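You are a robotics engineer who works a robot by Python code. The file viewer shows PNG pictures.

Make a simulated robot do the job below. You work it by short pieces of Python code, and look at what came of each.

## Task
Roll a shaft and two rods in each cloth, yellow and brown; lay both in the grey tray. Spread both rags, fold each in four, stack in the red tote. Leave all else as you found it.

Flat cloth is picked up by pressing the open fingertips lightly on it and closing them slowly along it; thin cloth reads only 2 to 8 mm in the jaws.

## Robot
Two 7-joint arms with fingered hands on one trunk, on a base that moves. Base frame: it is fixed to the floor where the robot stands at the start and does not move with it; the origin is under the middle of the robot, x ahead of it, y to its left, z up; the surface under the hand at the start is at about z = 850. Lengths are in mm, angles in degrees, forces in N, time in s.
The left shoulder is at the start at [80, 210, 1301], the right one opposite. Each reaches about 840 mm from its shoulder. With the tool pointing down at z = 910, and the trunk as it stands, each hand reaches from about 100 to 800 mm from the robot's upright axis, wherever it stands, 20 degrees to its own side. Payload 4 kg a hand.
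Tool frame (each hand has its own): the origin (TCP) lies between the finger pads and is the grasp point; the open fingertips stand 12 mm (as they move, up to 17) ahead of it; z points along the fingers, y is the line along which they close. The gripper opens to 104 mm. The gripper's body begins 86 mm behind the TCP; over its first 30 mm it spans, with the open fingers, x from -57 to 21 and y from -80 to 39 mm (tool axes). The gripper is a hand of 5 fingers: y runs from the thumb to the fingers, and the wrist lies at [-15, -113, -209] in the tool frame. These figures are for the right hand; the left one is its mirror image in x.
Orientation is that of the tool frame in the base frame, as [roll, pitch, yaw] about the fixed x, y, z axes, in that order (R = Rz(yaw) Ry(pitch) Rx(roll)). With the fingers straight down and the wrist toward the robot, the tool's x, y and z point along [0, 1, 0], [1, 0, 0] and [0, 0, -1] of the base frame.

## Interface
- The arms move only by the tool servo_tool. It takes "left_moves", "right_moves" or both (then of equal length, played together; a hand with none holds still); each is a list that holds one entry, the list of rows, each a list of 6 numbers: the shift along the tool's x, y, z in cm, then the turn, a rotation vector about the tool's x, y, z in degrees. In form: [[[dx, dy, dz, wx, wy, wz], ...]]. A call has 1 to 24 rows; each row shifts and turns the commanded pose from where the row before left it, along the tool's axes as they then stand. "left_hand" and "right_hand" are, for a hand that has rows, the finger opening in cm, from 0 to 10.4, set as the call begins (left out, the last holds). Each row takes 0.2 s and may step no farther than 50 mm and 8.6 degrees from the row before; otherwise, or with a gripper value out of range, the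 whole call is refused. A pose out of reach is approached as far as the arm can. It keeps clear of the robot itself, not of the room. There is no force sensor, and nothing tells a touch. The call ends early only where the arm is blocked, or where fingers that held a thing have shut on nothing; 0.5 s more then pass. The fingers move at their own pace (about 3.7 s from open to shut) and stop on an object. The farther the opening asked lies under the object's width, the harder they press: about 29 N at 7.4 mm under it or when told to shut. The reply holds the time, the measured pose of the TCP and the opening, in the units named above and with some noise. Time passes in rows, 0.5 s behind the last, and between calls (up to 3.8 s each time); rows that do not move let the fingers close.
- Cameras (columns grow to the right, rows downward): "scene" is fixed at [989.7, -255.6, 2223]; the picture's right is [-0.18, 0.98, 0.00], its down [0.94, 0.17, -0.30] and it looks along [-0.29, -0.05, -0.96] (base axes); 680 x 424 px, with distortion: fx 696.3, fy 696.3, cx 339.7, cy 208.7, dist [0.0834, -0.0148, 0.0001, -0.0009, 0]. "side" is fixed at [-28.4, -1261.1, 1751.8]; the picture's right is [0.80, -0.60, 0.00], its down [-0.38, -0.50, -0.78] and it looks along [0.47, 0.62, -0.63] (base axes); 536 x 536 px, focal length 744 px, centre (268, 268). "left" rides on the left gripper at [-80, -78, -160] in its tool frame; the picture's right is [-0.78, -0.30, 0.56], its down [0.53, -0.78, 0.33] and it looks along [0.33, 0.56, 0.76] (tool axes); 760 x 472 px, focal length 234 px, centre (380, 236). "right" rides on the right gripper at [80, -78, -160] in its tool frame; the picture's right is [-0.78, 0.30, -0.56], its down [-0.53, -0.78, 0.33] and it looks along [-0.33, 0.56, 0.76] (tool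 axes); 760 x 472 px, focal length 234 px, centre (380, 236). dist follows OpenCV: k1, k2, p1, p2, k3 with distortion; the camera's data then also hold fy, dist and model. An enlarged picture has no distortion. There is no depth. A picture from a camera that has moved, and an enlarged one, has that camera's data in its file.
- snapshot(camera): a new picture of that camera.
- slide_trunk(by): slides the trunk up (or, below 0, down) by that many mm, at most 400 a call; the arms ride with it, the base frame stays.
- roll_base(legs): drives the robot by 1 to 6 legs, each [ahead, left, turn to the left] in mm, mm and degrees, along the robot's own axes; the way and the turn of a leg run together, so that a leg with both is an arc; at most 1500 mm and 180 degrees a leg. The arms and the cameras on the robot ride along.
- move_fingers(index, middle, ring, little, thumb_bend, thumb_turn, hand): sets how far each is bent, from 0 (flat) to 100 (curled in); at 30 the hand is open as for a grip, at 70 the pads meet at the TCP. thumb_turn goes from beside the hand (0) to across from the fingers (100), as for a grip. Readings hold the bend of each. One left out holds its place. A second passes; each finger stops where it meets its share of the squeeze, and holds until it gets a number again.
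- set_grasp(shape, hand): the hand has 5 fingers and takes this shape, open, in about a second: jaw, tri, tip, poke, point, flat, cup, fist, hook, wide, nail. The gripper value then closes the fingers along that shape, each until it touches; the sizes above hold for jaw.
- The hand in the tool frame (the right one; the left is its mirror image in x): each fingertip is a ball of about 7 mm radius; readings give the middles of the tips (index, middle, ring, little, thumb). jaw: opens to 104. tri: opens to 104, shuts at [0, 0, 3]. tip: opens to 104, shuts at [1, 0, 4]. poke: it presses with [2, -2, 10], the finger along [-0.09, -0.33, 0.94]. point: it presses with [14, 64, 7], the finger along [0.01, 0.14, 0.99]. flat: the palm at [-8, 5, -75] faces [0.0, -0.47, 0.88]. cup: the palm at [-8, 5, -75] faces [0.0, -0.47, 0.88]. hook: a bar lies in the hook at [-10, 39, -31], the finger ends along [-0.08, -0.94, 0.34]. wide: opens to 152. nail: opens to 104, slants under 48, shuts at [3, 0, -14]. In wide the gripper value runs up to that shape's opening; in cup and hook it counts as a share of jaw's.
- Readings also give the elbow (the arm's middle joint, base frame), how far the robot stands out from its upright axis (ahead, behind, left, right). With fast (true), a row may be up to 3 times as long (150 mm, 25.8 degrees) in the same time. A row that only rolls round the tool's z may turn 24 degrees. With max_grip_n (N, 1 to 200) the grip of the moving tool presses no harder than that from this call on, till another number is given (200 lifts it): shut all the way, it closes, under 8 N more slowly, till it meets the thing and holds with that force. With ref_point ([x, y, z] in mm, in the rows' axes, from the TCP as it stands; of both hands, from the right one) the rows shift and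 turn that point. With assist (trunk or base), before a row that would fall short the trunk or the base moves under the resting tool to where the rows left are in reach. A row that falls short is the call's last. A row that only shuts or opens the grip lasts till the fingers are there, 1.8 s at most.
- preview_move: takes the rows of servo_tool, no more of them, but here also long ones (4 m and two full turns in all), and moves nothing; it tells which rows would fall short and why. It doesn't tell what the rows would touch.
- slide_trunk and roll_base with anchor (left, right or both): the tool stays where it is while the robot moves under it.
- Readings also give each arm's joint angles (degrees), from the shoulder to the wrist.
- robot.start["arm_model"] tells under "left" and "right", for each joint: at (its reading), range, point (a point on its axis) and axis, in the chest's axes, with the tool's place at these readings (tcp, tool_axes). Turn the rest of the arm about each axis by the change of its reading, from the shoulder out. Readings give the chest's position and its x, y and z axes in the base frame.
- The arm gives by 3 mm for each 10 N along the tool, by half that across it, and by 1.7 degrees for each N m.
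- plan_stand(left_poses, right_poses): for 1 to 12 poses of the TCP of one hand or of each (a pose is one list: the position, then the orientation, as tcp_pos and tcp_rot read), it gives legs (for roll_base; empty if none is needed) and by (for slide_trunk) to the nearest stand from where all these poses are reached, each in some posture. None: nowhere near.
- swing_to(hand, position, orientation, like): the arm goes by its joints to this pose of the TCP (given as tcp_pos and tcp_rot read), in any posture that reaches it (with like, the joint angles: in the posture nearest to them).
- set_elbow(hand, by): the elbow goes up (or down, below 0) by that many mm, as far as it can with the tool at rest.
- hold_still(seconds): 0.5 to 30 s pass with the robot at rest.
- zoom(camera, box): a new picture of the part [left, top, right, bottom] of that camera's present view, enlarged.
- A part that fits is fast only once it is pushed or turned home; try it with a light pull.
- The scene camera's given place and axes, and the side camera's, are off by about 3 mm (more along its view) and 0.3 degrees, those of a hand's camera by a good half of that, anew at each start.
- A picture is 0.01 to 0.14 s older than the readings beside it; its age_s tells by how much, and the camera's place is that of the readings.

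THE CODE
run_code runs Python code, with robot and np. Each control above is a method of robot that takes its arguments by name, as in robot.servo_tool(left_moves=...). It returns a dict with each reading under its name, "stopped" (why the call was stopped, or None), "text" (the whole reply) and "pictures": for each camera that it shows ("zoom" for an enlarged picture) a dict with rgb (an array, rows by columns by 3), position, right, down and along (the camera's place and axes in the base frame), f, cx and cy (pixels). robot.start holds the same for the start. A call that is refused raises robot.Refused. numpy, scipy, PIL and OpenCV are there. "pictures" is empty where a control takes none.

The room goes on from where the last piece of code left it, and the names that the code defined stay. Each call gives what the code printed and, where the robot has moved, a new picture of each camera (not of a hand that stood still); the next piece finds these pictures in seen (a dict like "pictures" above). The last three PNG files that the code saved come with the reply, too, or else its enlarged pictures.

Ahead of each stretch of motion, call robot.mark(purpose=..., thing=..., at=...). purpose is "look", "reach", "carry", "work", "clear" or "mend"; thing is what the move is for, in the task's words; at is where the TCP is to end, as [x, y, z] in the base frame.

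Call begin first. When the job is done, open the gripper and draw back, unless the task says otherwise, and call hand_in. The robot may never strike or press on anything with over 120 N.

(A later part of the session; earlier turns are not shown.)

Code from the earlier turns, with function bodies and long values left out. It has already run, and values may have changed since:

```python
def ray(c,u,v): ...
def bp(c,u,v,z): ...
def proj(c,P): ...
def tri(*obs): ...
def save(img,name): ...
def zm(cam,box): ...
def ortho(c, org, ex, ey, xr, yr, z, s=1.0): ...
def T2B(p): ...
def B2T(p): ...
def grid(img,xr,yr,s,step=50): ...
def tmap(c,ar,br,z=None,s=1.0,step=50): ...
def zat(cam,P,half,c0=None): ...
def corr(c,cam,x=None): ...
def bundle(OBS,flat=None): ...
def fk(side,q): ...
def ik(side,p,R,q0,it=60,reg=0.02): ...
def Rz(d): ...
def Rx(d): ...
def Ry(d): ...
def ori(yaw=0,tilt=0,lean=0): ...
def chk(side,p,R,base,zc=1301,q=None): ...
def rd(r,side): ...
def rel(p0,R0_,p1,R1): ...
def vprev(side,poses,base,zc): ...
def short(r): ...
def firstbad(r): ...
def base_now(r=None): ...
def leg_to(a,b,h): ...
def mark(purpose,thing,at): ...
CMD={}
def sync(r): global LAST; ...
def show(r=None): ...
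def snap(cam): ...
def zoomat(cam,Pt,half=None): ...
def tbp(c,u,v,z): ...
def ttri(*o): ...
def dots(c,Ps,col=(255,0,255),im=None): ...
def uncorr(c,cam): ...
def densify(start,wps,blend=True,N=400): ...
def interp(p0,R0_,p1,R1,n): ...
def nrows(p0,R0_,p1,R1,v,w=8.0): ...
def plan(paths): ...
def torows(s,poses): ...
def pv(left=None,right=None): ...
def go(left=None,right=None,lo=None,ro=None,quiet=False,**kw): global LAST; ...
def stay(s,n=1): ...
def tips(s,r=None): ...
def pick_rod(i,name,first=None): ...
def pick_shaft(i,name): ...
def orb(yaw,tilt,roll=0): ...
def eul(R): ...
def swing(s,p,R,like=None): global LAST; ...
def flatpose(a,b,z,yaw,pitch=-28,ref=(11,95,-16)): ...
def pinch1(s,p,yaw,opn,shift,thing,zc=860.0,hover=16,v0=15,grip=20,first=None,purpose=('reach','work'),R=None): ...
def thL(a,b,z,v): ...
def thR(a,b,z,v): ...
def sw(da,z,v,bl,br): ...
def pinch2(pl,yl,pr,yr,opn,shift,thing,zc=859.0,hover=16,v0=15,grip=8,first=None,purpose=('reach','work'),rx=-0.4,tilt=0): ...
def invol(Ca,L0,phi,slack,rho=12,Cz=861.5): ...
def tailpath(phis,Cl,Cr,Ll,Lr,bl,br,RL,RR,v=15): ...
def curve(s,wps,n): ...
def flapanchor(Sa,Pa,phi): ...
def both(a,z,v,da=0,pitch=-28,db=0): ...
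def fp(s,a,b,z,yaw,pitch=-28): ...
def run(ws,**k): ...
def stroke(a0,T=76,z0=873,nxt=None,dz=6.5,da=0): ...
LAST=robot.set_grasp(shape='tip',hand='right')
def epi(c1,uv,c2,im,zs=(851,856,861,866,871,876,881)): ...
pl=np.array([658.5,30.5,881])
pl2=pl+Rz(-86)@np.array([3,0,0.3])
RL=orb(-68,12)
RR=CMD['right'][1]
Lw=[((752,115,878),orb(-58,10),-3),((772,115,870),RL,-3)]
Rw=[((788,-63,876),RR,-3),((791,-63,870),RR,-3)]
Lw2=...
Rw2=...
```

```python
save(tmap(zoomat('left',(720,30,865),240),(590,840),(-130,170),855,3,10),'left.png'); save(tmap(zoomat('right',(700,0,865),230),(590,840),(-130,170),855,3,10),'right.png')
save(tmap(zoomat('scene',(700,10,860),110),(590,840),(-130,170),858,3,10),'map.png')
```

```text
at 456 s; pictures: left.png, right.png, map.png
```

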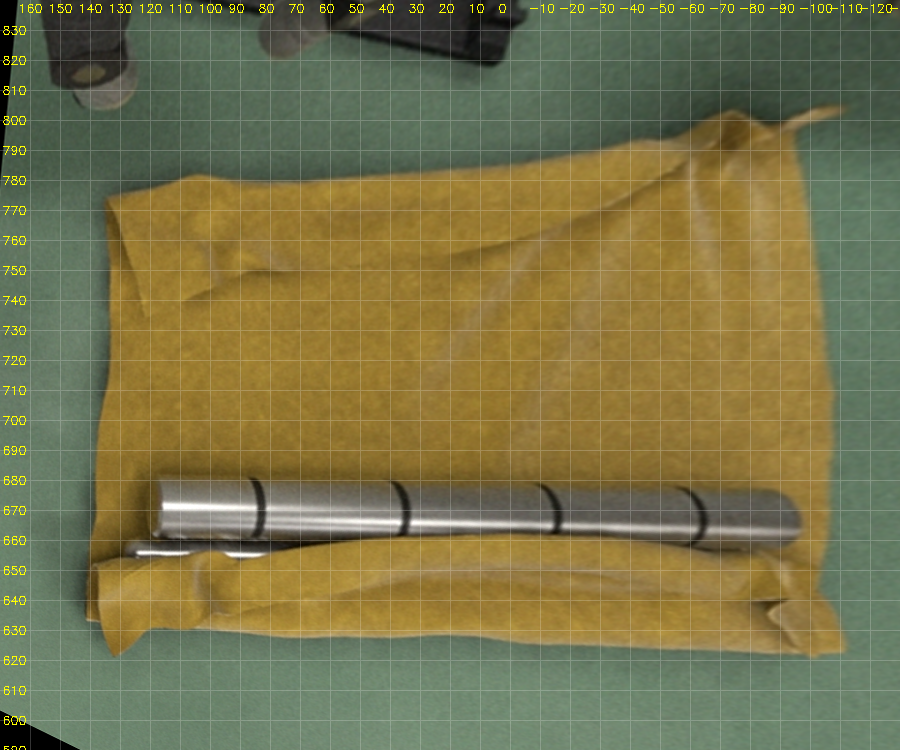

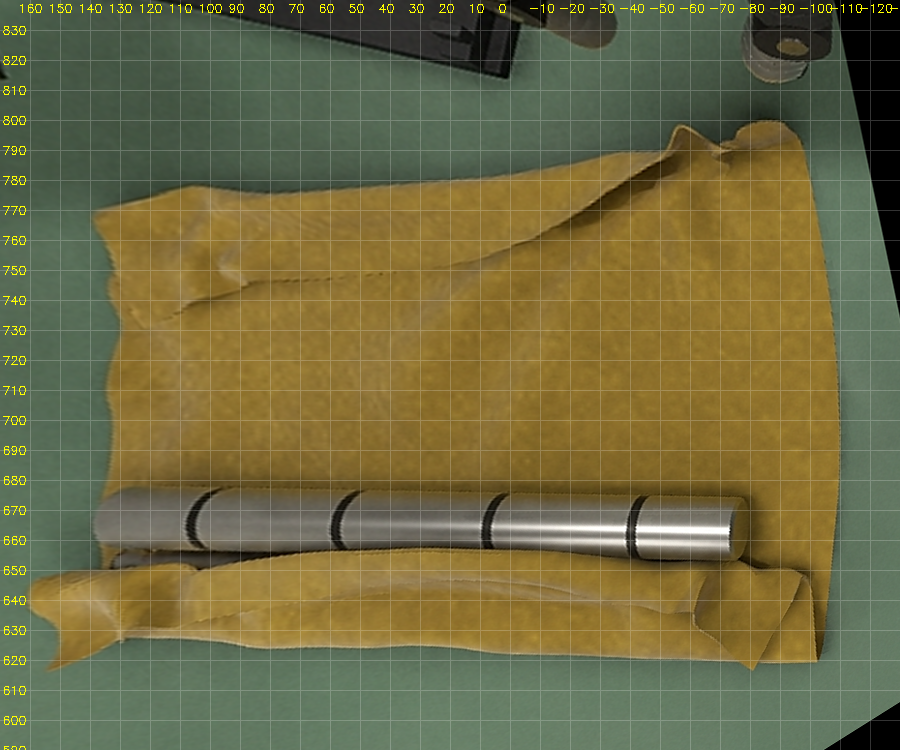

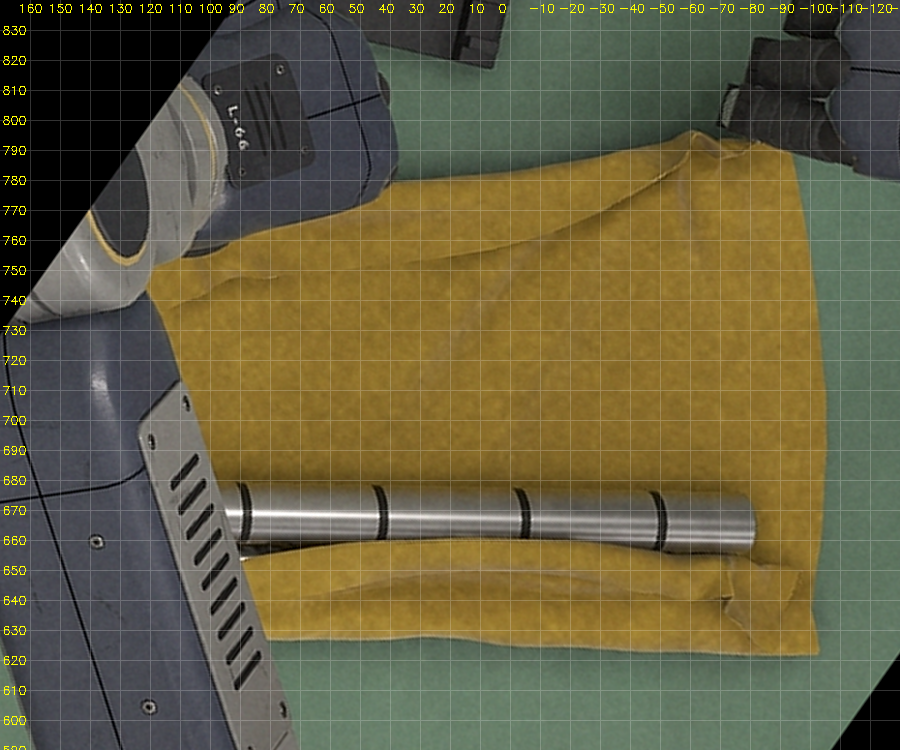

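```python
RL=orb(-88,0)@Rx(-0.4); RR=orb(88,0)@Rx(-0.4)
def w2(al,bl,ar,br,z,v): return (((al,bl,z),RL,v),((ar,br,z),RR,v))
mark('mend','yellow cloth',(622,85,860))
Lw=curve('left',[((720,92,905),RL),((694,85,880),RL)],7); Rw=curve('right',[((720,-52,905),RR),((692,-45,880),RR)],7)
ws=[w2(688,85,686,-45,864.5,6),w2(677,85,675,-45,864,4),w2(676,85,674,-45,860,2),w2(622,85,620,-45,860,9)]
Lw+=[w[0] for w in ws]; Rw+=[w[1] for w in ws]
assert pv(Lw,Rw)
go(left=Lw,right=Rw)
save(zoomat('left',(640,40,865),220)['rgb'],'left.png'); save(zoomat('right',(640,0,865),220)['rgb'],'right.png')
save(tmap(zoomat('scene',(660,10,860),110),(540,800),(-130,170),858,3,10),'map.png')
```

```text
preview: every row is in reach
t 460.8 stopped None base [295.7  12.9  -0.3] chest z 1350.9
  left [621.8  82.8 860.4] err [-0.2 -2.2  0.4] [-0.   0.1 -0.2] open 28.5 q [-58.3, -7.5, 47.3, 94.0, 42.2, -81.2, -80.2] elb [ 337.4  258.4 1055. ]
  right [620.2 -45.9 862.2] err [ 0.2 -0.9  2.2] [-0.2  0.1 -0.2] open 33.0 q [2.3, -4.7, -10.2, 94.2, 36.0, -83.8, -82.4] elb [ 332.4 -199.8 1054. ]
at 461 s; pictures: scene, right, left, side, left.png, right.png, map.png
```

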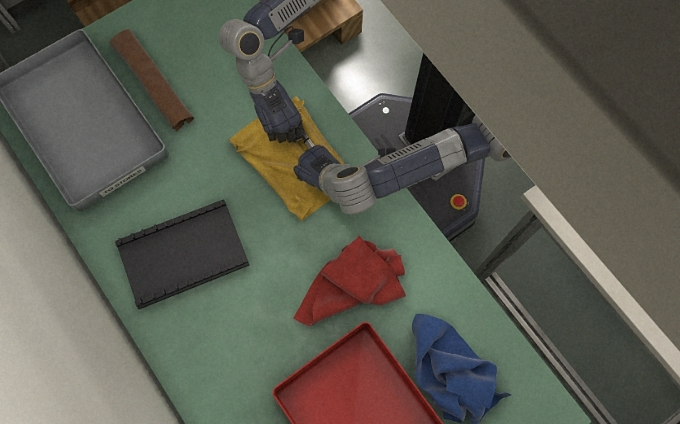

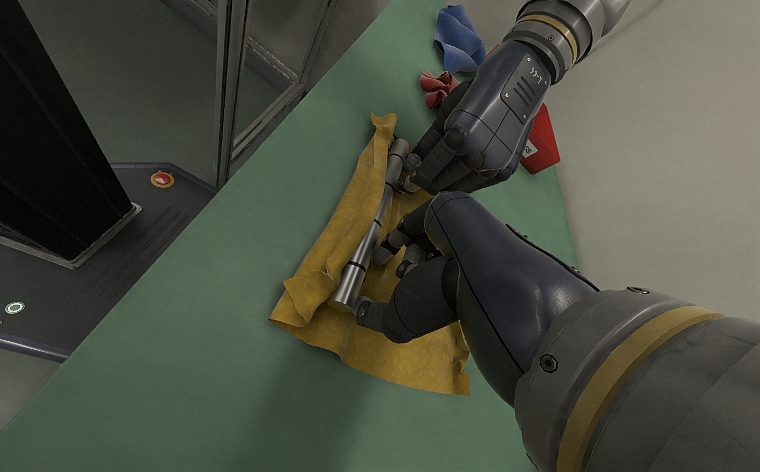

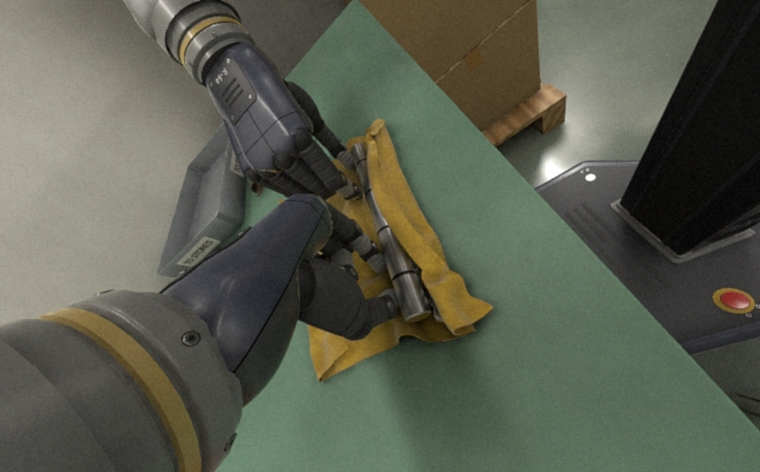

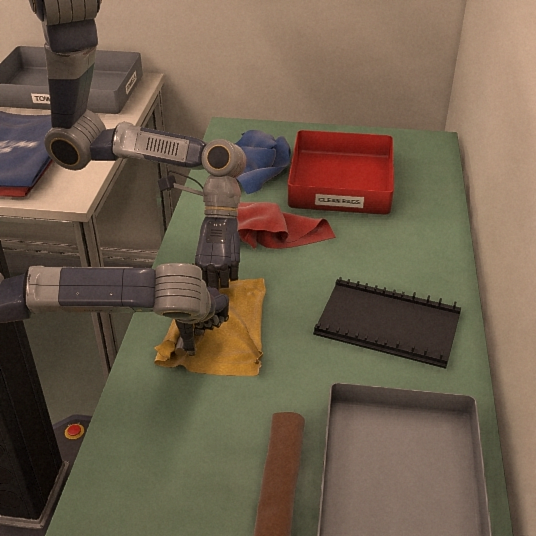

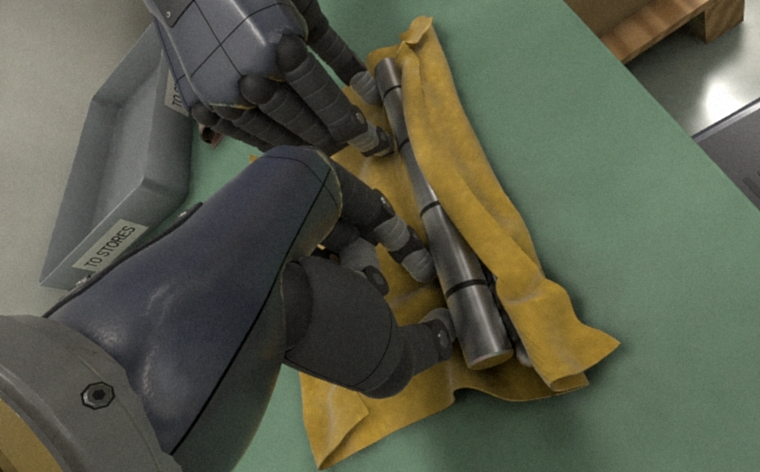

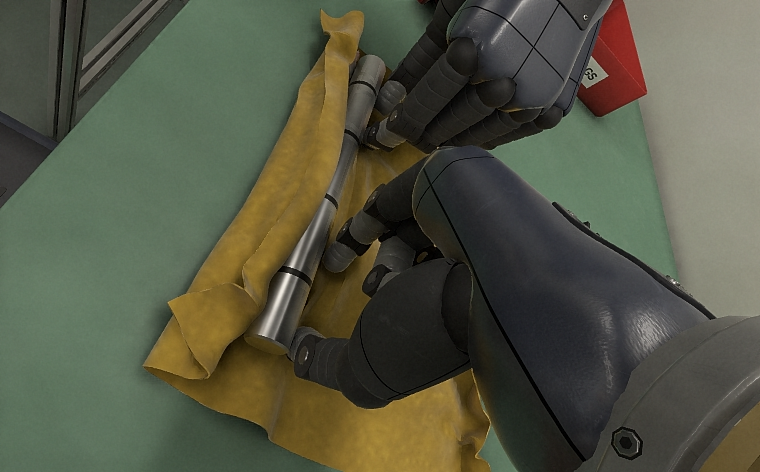

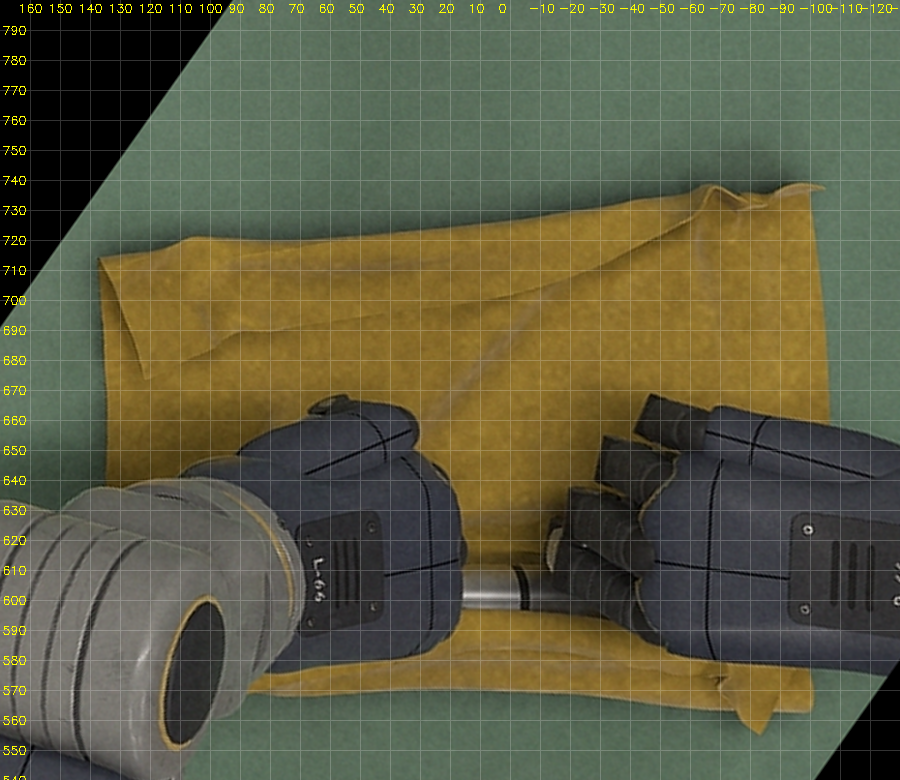

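```python
mark('mend','yellow cloth far hem',(775,112,863))
ws=[w2(626,85,624,-45,866,4),w2(660,84,670,-38,863.4,12),w2(720,95,735,-58,863,9),w2(772,112,778,-80,862.6,9),w2(776,113,782,-81,882,10)]
assert pv([w[0] for w in ws],[w[1] for w in ws])
run(ws)
save(tmap(zoomat('scene',(660,10,860),110),(540,800),(-130,170),858,3,10),'map.png')
save(zoomat('left',(700,40,865),240)['rgb'],'left.png'); save(zoomat('right',(700,0,865),240)['rgb'],'right.png')
```

```text
preview: every row is in reach
t 466.3 stopped None base [295.7  12.9  -0.3] chest z 1350.8
  left [776.4 111.3 882.3] err [ 0.4 -1.7  0.3] [ 0.1  0.  -0.2] open 33.9 q [-28.5, 31.3, 49.9, 65.7, 12.9, -96.1, -102.7] elb [ 497.7  138.  1088. ]
  right [781.8 -82.5 883.2] err [-0.2 -1.5  1.2] [ 0.2 -0.  -0.2] open 33.3 q [4.9, 26.0, -8.2, 64.3, 41.1, -87.1, -86.5] elb [ 490.  -211.2 1073. ]
at 466 s; pictures: scene, right, left, side, map.png, left.png, right.png
```

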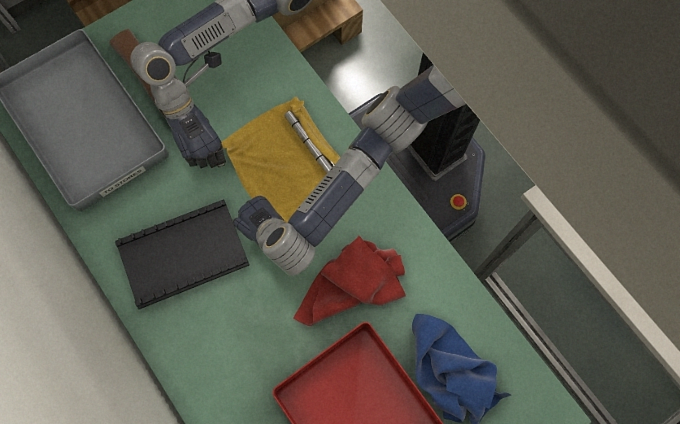

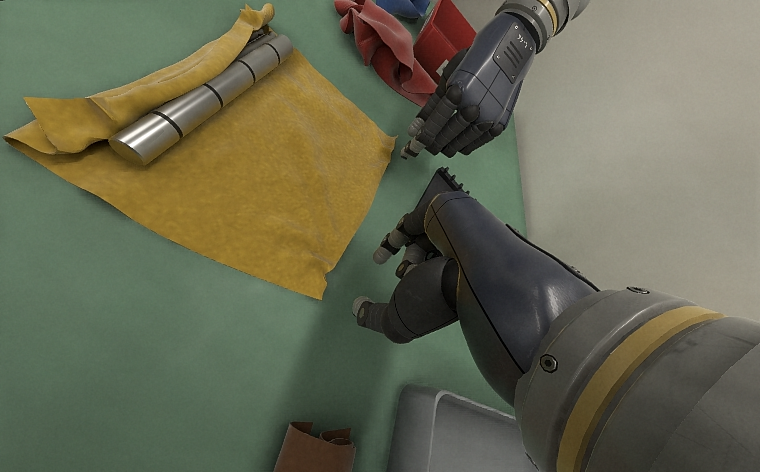

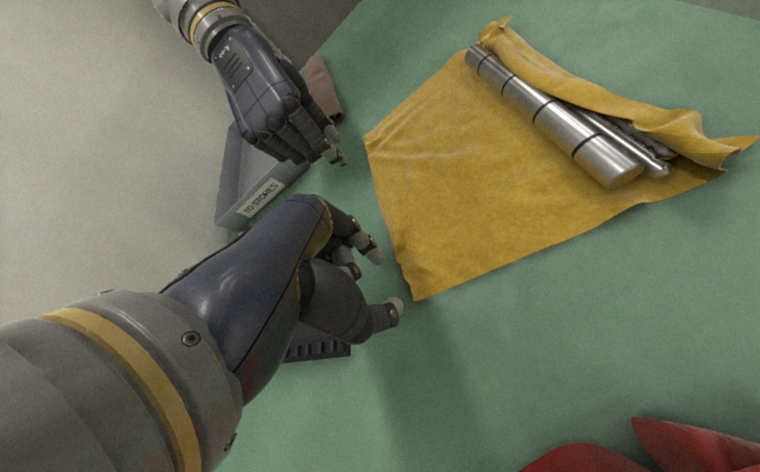

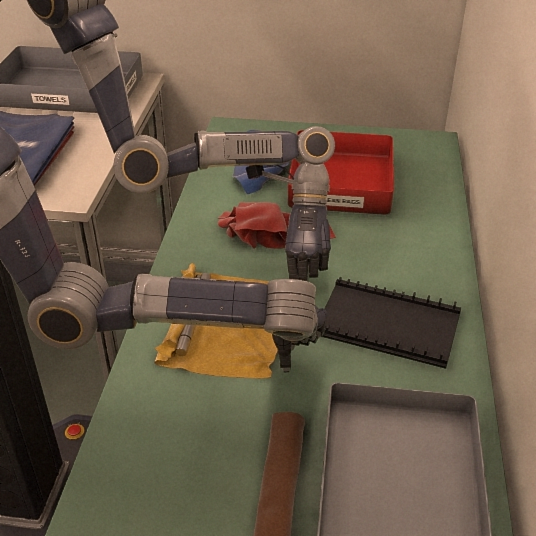

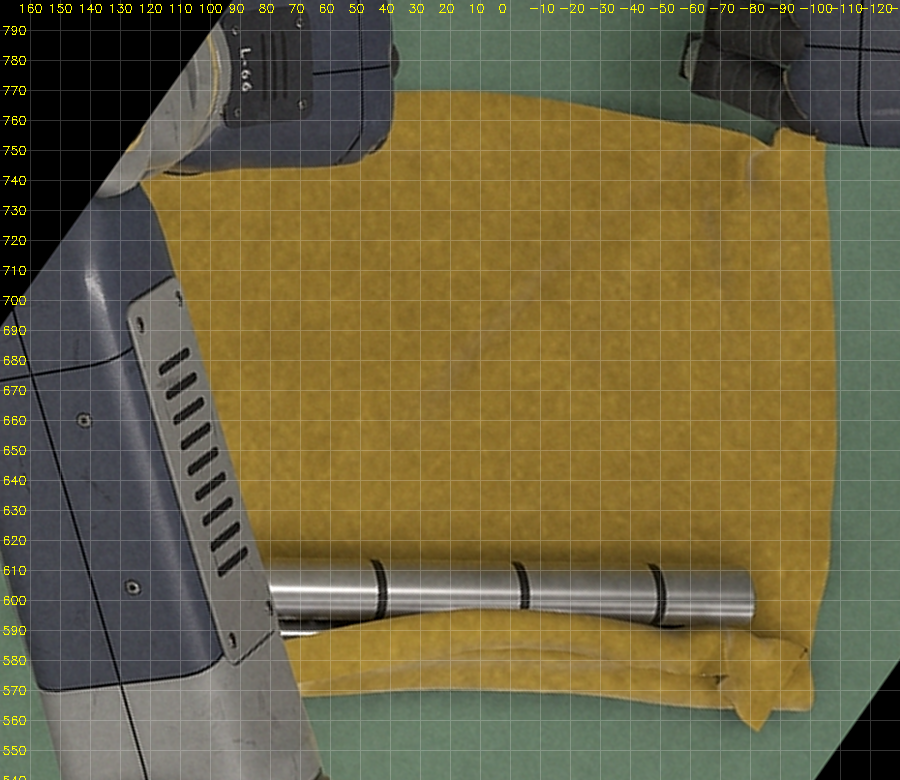

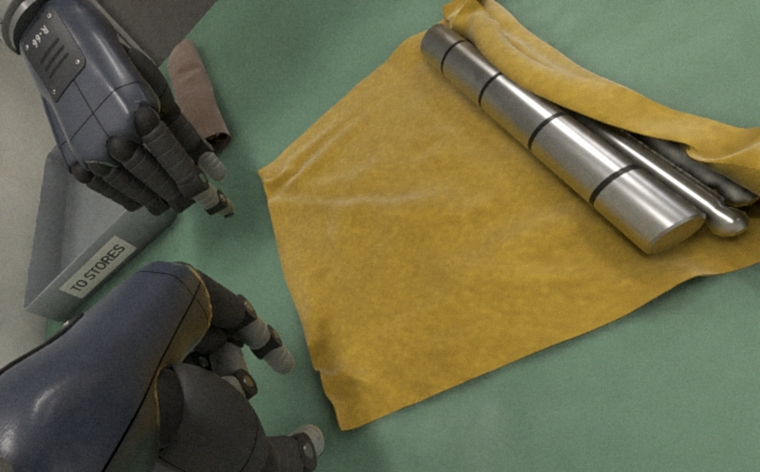

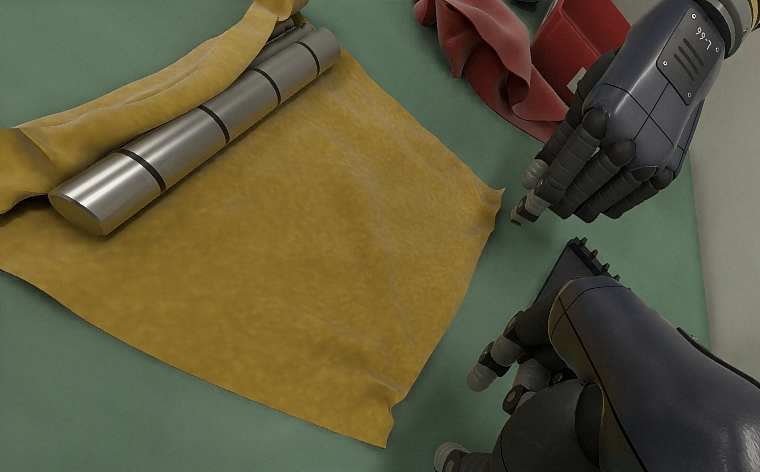

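```python
mark('mend','yellow cloth flap',(545,80,872))
Lw=curve('left',[((750,108,920),RL),((570,82,925),RL),((541,78,895),RL)],12); Rw=curve('right',[((755,-78,920),RR),((570,-44,925),RR),((543,-40,895),RR)],12)
ws=[w2(541,78,543,-40,871,8)]
Lw+=[w[0] for w in ws]; Rw+=[w[1] for w in ws]
assert pv(Lw,Rw)
go(left=Lw,right=Rw)
save(zoomat('left',(580,80,868),110)['rgb'],'left.png'); save(zoomat('right',(580,-40,868),110)['rgb'],'right.png')
save(zoomat('side',(580,-20,865),45)['rgb'],'side.png')
```

```text
preview: every row is in reach
t 469.6 stopped None base [295.7  12.9  -0.3] chest z 1350.7
  left [541.2  76.7 871.2] err [ 0.2 -1.3  0.2] [-0.  -0.  -0.2] open 33.9 q [-60.0, -26.7, 31.5, 107.3, 47.8, -66.5, -67.1] elb [ 294.1  345.9 1091. ]
  right [542.2 -41.4 872. ] err [-0.8 -1.4  1. ] [ 0.2 -0.  -0.2] open 33.3 q [4.4, -20.5, -12.1, 106.9, 33.3, -81.9, -84.7] elb [ 253.3 -193.1 1077. ]
at 470 s; pictures: scene, right, left, side, left.png, right.png, side.png
```

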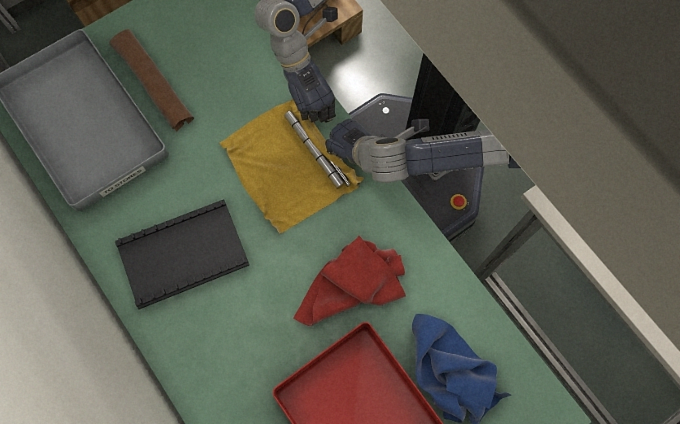

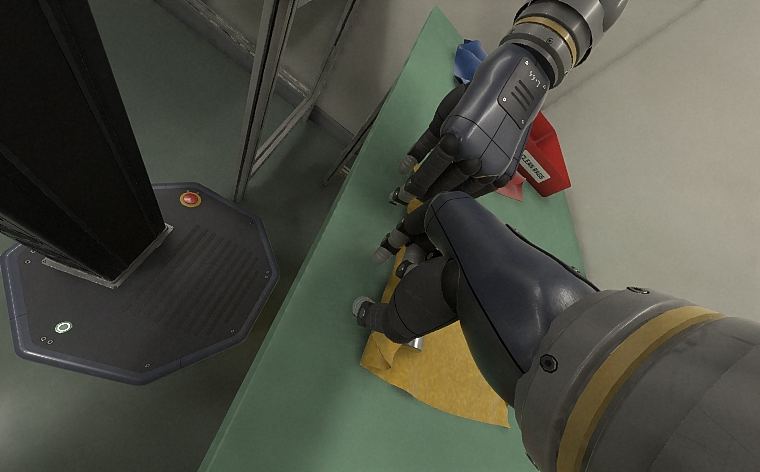

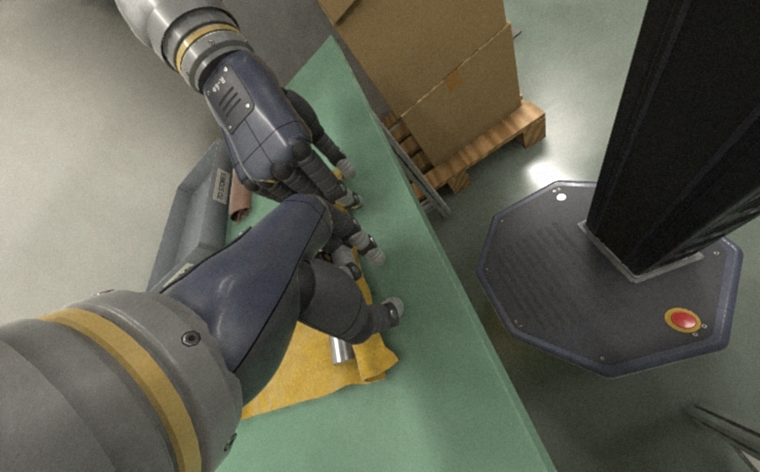

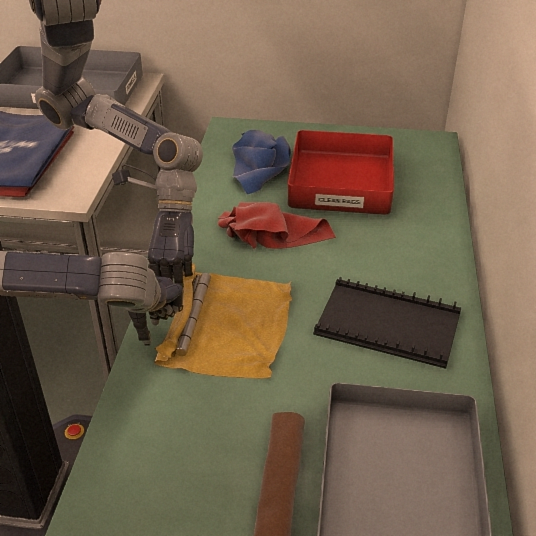

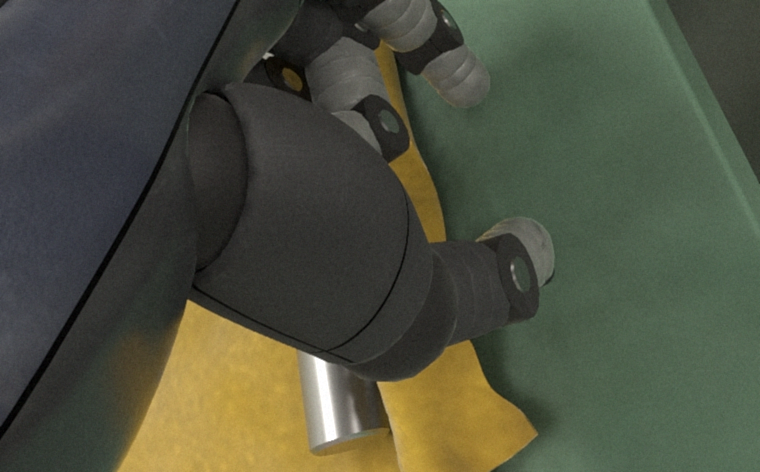

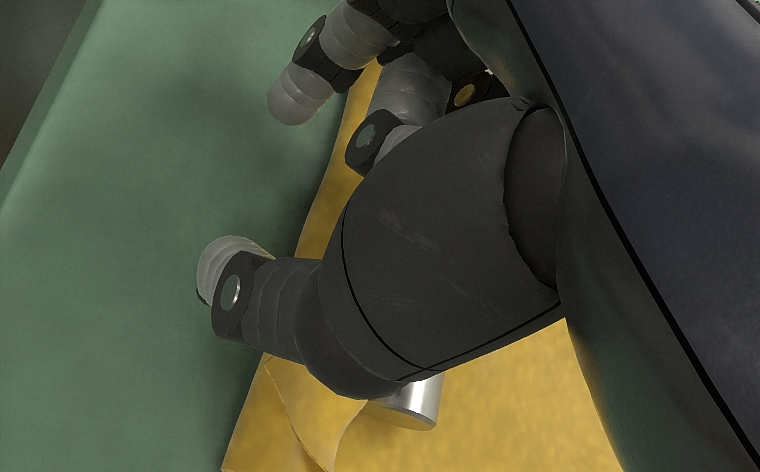

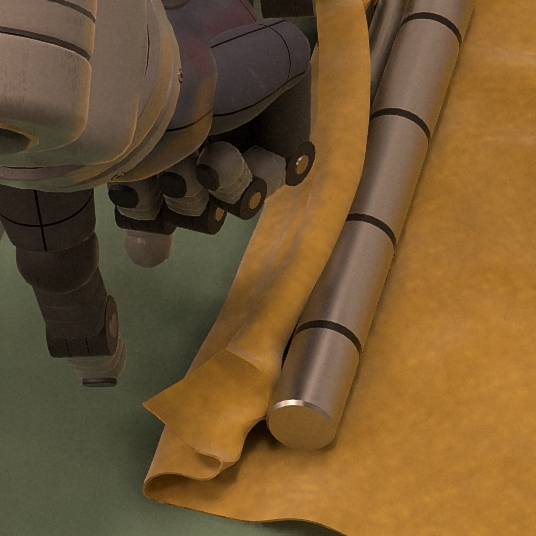

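```python
prof=[(560,872.5),(576,875),(586,877.5),(594,881.3),(603,882.4),(611,881),(619,875),(627,868),(642,865.5),(648,885),(645,915)]
ws=[w2(a+1,np.interp(a,[545,640],[79,101]),a-2,np.interp(a,[545,640],[-40,-62]),z,(6 if i<9 else 14)) for i,(a,z) in enumerate(prof)]
mark('mend','yellow cloth flap',ws[8][0][0])
assert pv([w[0] for w in ws],[w[1] for w in ws])
run(ws)
save(zoomat('left',(600,50,868),170)['rgb'],'left.png'); save(zoomat('right',(600,-10,868),170)['rgb'],'right.png')
save(tmap(zoomat('scene',(660,10,860),110),(540,800),(-130,170),858,3,10),'map.png')
```

```text
preview: every row is in reach
t 476.0 stopped None base [295.7  12.9  -0.3] chest z 1350.7
  left [645.6  99.5 915.5] err [-0.4 -1.5  0.5] [-0.   0.1 -0.1] open 33.3 q [-56.8, 2.1, 57.1, 99.3, 35.9, -97.4, -82.5] elb [ 364.3  212.  1051. ]
  right [642.7 -63.2 915.8] err [-0.3 -1.2  0.8] [ 0.2 -0.  -0.2] open 33.0 q [5.7, 0.8, -10.0, 99.6, 37.6, -94.3, -78.7] elb [ 360.7 -200.2 1051. ]
at 476 s; pictures: scene, right, left, side, left.png, right.png, map.png
```

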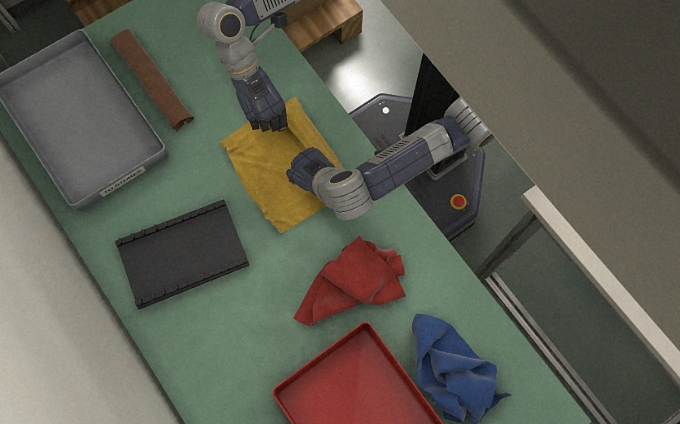

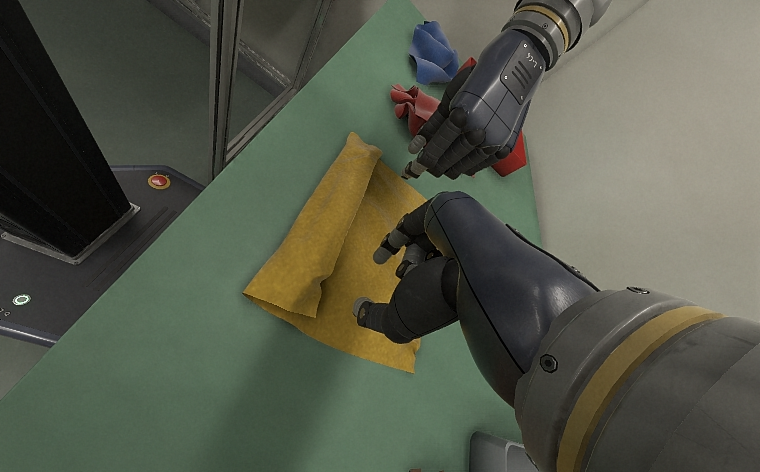

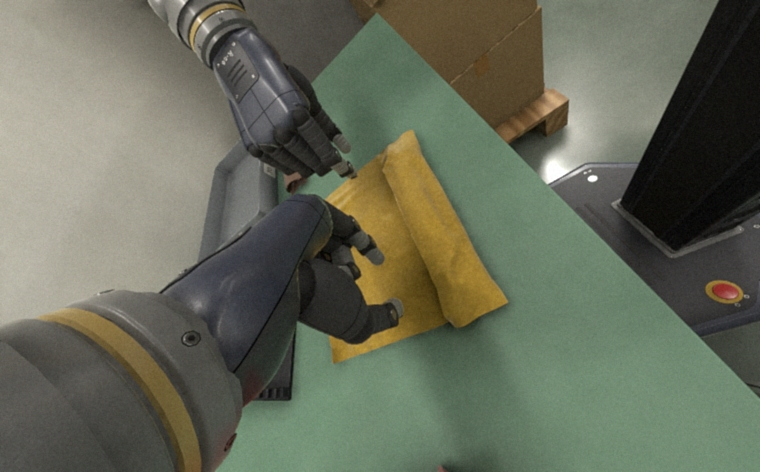

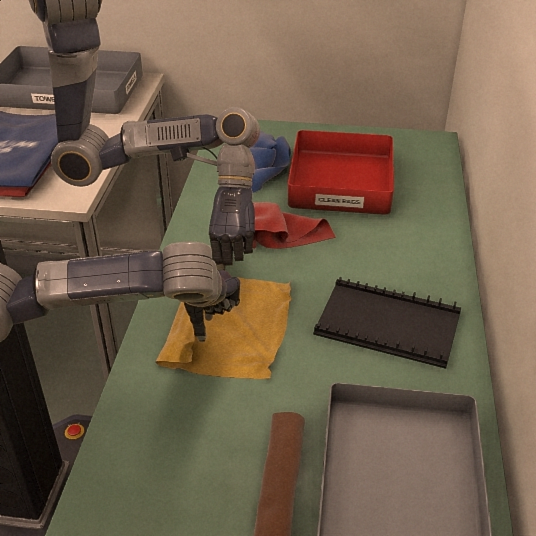

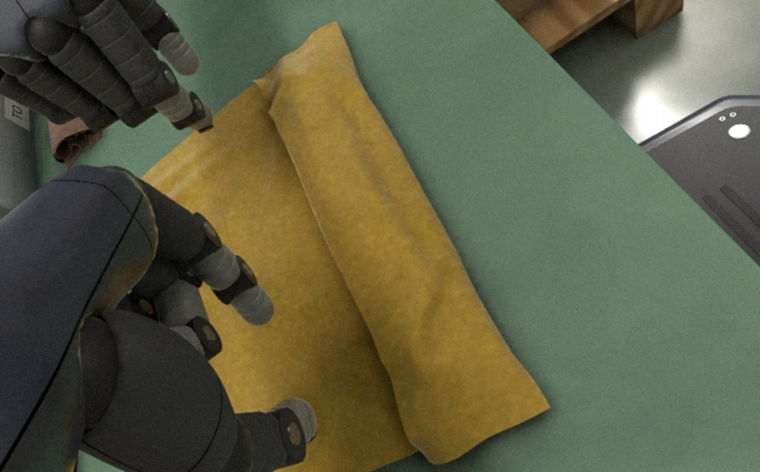

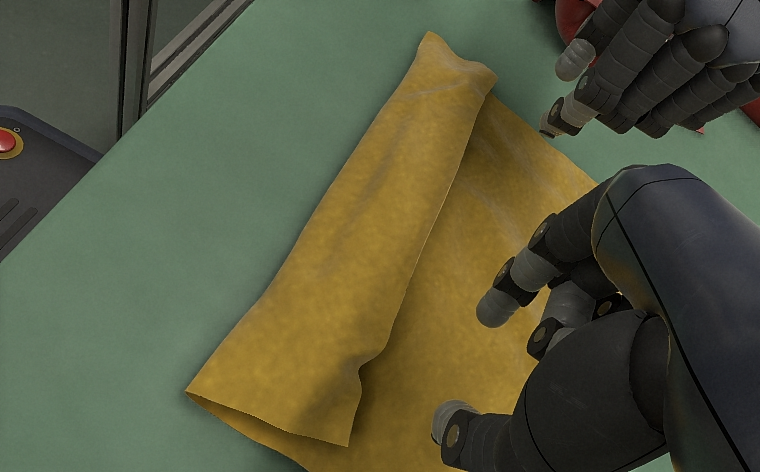

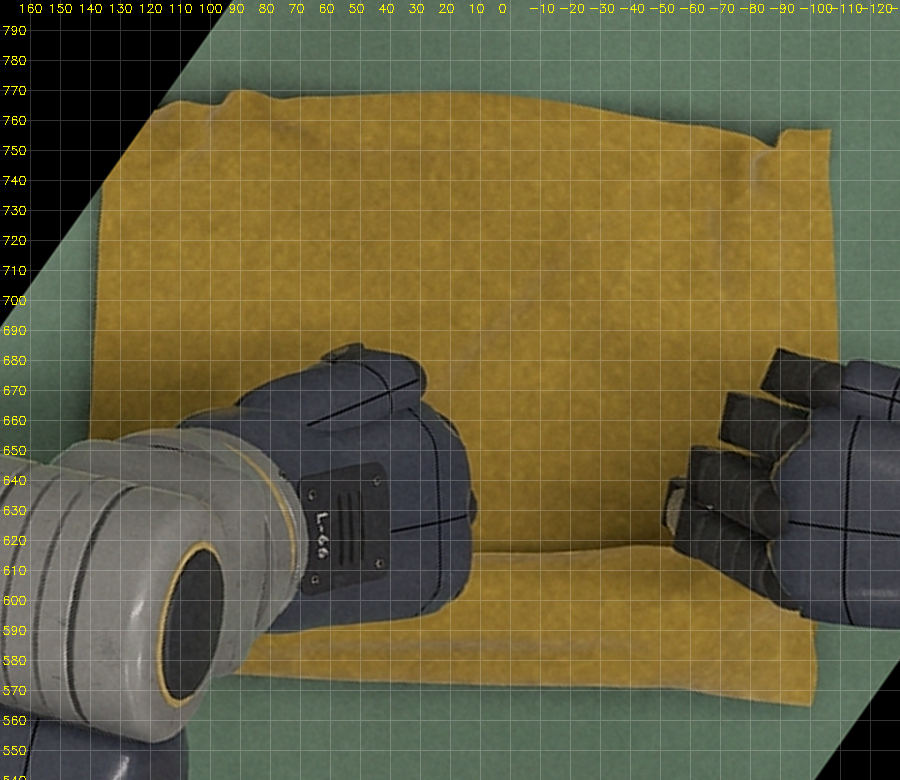

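```python
YL,YR=-28,28; BL,BR=71,-33
seq=[both(632,972,30),both(613,893,20),both(615,872,5),both(700,865,9),both(690,885,9),both(815,868,9)]
print(np.round(seq[0][0][0]),np.round(seq[0][1][0]))
pv([w[0] for w in seq],[w[1] for w in seq])
b=base_now()
for s,k in(('left',0),('right',1)):
    q=np.array(LAST[s+'_joint angles'])
    for w in seq:
        q,e,P=chk(s,w[k][0],w[k][1],b,1351,q); print(s,q.round(),round(e),P[3].round(),P[5].round())
```

```text
[552. 101. 906.] [552. -63. 906.]
preview: every row is in reach
left [-43. -51.  -1. 109.  68.  16. -61.] 0 [ 195.  393. 1179.] [ 384.  207. 1037.]
left [-54. -44.  -4.  91.  62.  32. -47.] 0 [ 247.  407. 1149.] [365. 207. 958.]
left [-55. -41.  -3.  85.  59.  33. -43.] 0 [ 256.  400. 1139.] [367. 207. 937.]
left [-60. -33.  12.  82.  55.  21. -38.] 0 [ 283.  378. 1110.] [452. 207. 930.]
left [-54. -36.   9.  87.  55.  18. -40.] 0 [ 261.  377. 1119.] [442. 207. 950.]
left [-82. -22.  44.  72.  37.   8. -18.] 0 [ 345.  347. 1078.] [567. 207. 933.]
right [  12.  -53.   -7.  109.   93.  -30. -115.] 0 [ 125. -146. 1188.] [ 384. -169. 1037.]
right [  27.  -48.   -4.   90.   98.  -44. -133.] 0 [ 162.  -89. 1165.] [ 365. -169.  958.]
right [  34.  -45.   -4.   85.   94.  -49. -135.] 0 [ 184.  -70. 1154.] [ 367. -169.  937.]
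right [  35.  -33.  -14.   81.   89.  -40. -124.] 0 [ 223.  -96. 1111.] [ 452. -169.  930.]
right [  32.  -37.  -12.   87.   87.  -39. -121.] 0 [ 206.  -97. 1122.] [ 442. -169.  950.]
right [  35.  -13.  -30.   72.   85.  -27. -106.] 0 [ 297. -155. 1063.] [ 567. -169.  933.]
at 476 s; pictures: scene, side
```

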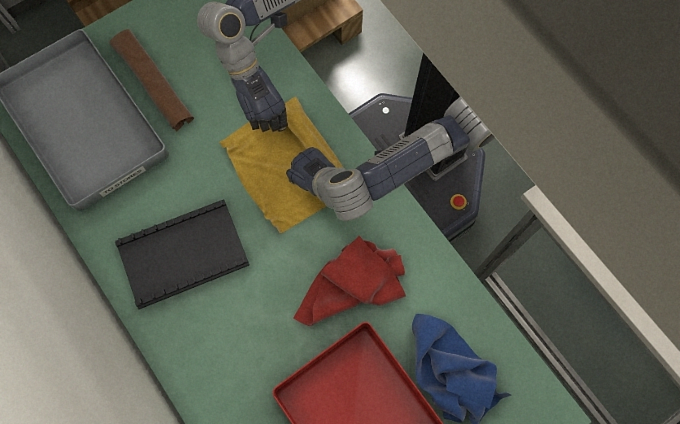

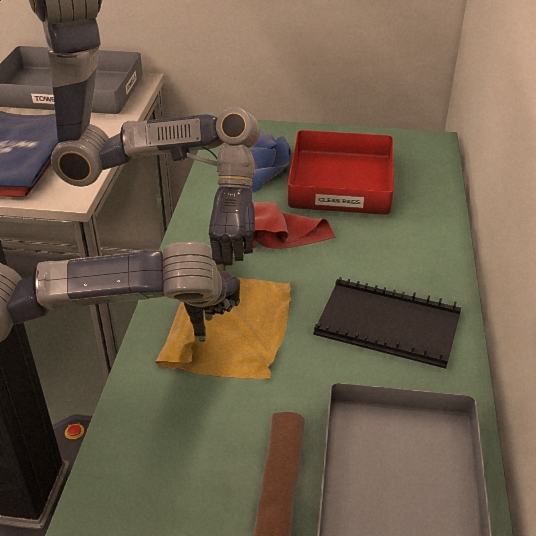

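```python
mark('reach','yellow roll',seq[1][0][0])
w=both(632,974,30)
Lw=curve('left',[(w[0][0]+[45,12,28],orb(-55,-12)),w[0][:2]],11); Rw=curve('right',[(w[1][0]+[45,-12,28],orb(55,-12)),w[1][:2]],11)
assert pv(Lw,Rw)
go(left=Lw,right=Rw,quiet=True)
LAST=robot.set_grasp(shape='flat',hand='left'); LAST=robot.set_grasp(shape='flat',hand='right')
run([both(616,896,20),both(615,882,8),both(615,873.5,4)])
print(tips('left')[:,[0,2]].ravel(),tips('right')[:,[0,2]].ravel())
mark('work','yellow roll',both(685,866,8)[0][0])
run([both(617,872,3),both(662,867.5,8)])
print(tips('left')[:,[0,2]].ravel(),tips('right')[:,[0,2]].ravel())
save(zoomat('side',(640,10,862),70)['rgb'],'side.png')
save(tmap(zoomat('scene',(660,10,860),110),(560,780),(-130,170),858,3,10),'map.png')
```

```text
preview: every row is in reach
t 484.1 stopped None base [295.7  12.9  -0.3] chest z 1350.7
  left [534.8  98.8 807.6] err [-0.6 -1.7  0.4] [-0.3 -0.3  0.2] open 0.0 q [-39.3, -42.5, -4.1, 85.5, 34.0, 26.3, -27.5] elb [ 211.5  360.5 1143. ]
  right [535.5 -64.  808.2] err [ 0.1 -1.5  1. ] [ 0.1 -0.   0.1] open 0.0 q [19.5, -45.2, -4.6, 85.8, 107.3, -39.9, -138.1] elb [ 162.3 -123.9 1154. ]
[593.2 874.5 613.7 876.7 615.1 875.2 604.6 875.6 540.6 876.4] [594.8 875.5 615.5 875.2 616.4 875.3 605.9 875.8 540.3 875.8]
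t 486.1 stopped None base [295.7  12.9  -0.3] chest z 1350.8
  left [582.4  97.6 803.3] err [ 0.  -2.9  2.1] [-0.5 -0.5  0.1] open 96.0 q [-43.1, -36.8, 2.5, 83.7, 33.6, 21.1, -24.7] elb [ 234.8  355.3 1122. ]
  right [584.2 -63.8 804.2] err [ 1.7 -1.3  3. ] [ 0.5 -0.3  0.1] open 96.0 q [19.0, -37.8, -7.8, 83.9, 103.7, -35.4, -131.3] elb [ 187.6 -135.6 1126. ]
[640.5 871.9 662.  871.9 663.3 871.1 652.  871.4 587.9 872.3] [641.8 870.5 663.9 871.8 664.7 871.7 654.3 871.9 588.6 872.1]
at 487 s; pictures: scene, right, left, side, side.png, map.png
```

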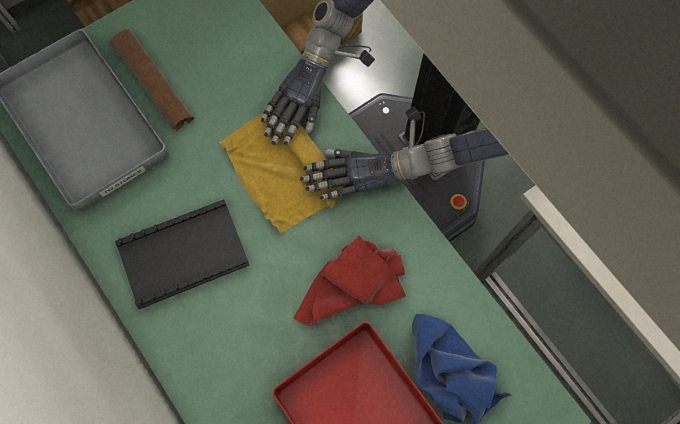

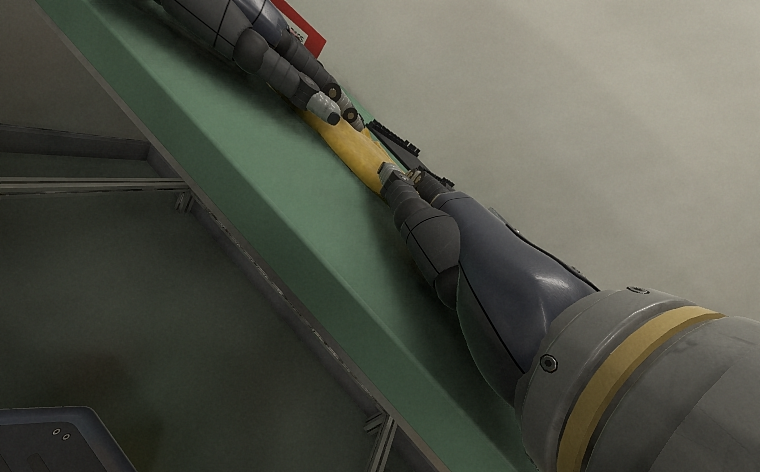

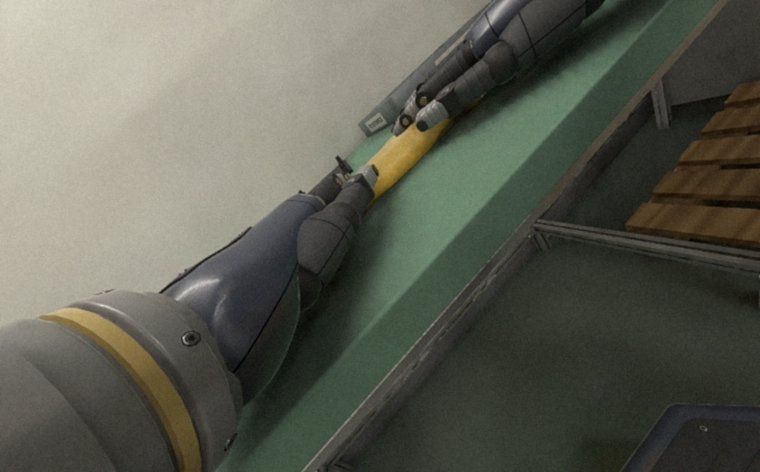

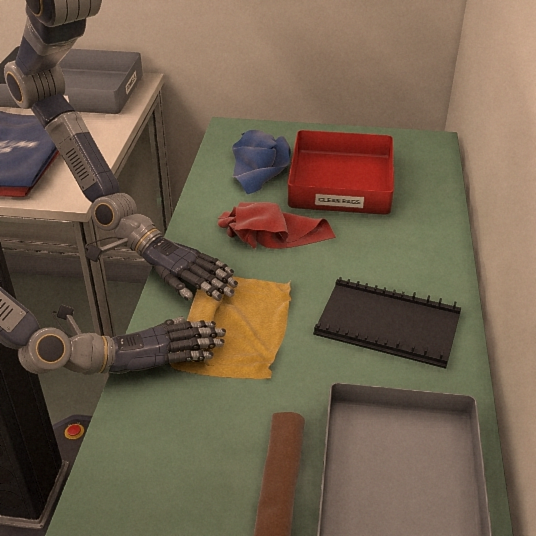

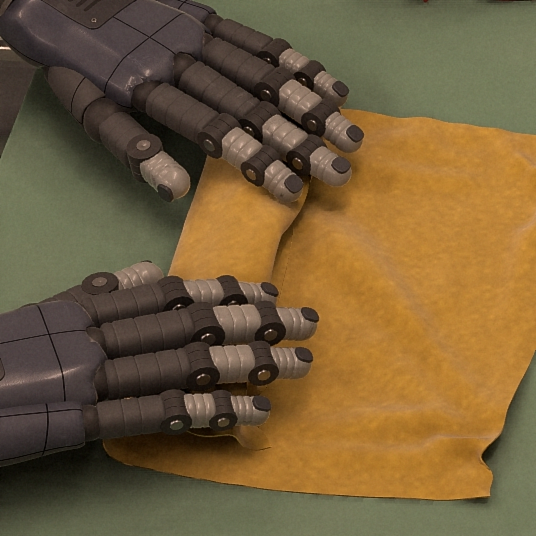

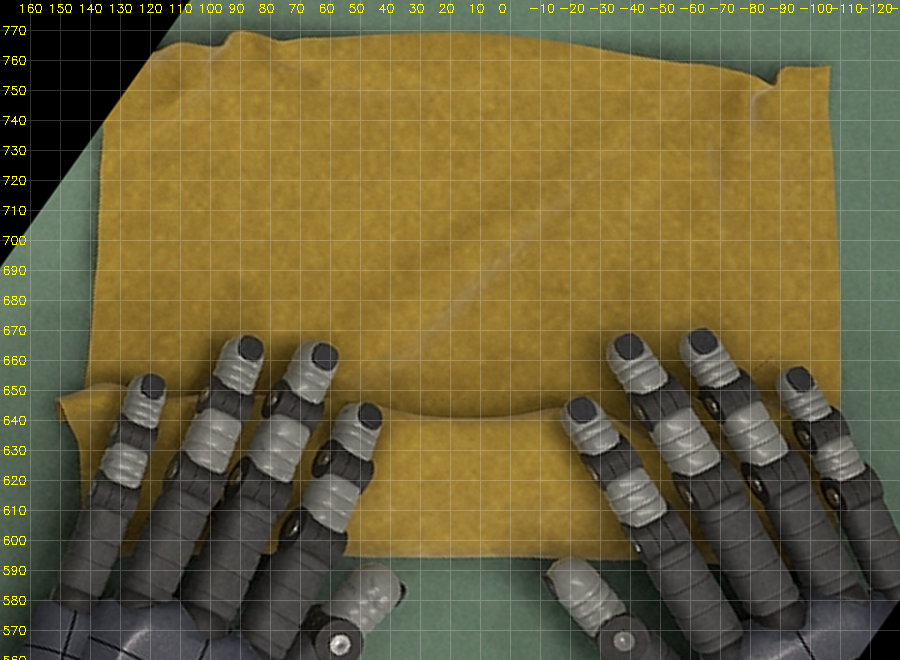

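```python
run([both(688,865.5,8)],quiet=True)
run([both(688,882,9),both(666,897,15),both(648,894,14)],quiet=True)
save(tmap(zoomat('scene',(660,10,860),110),(560,780),(-130,170),858,3,10),'map0.png')
save(zoomat('side',(640,-40,862),60)['rgb'],'side0.png')
```

```text
at 494 s; pictures: scene, right, left, side, map0.png, side0.png
```

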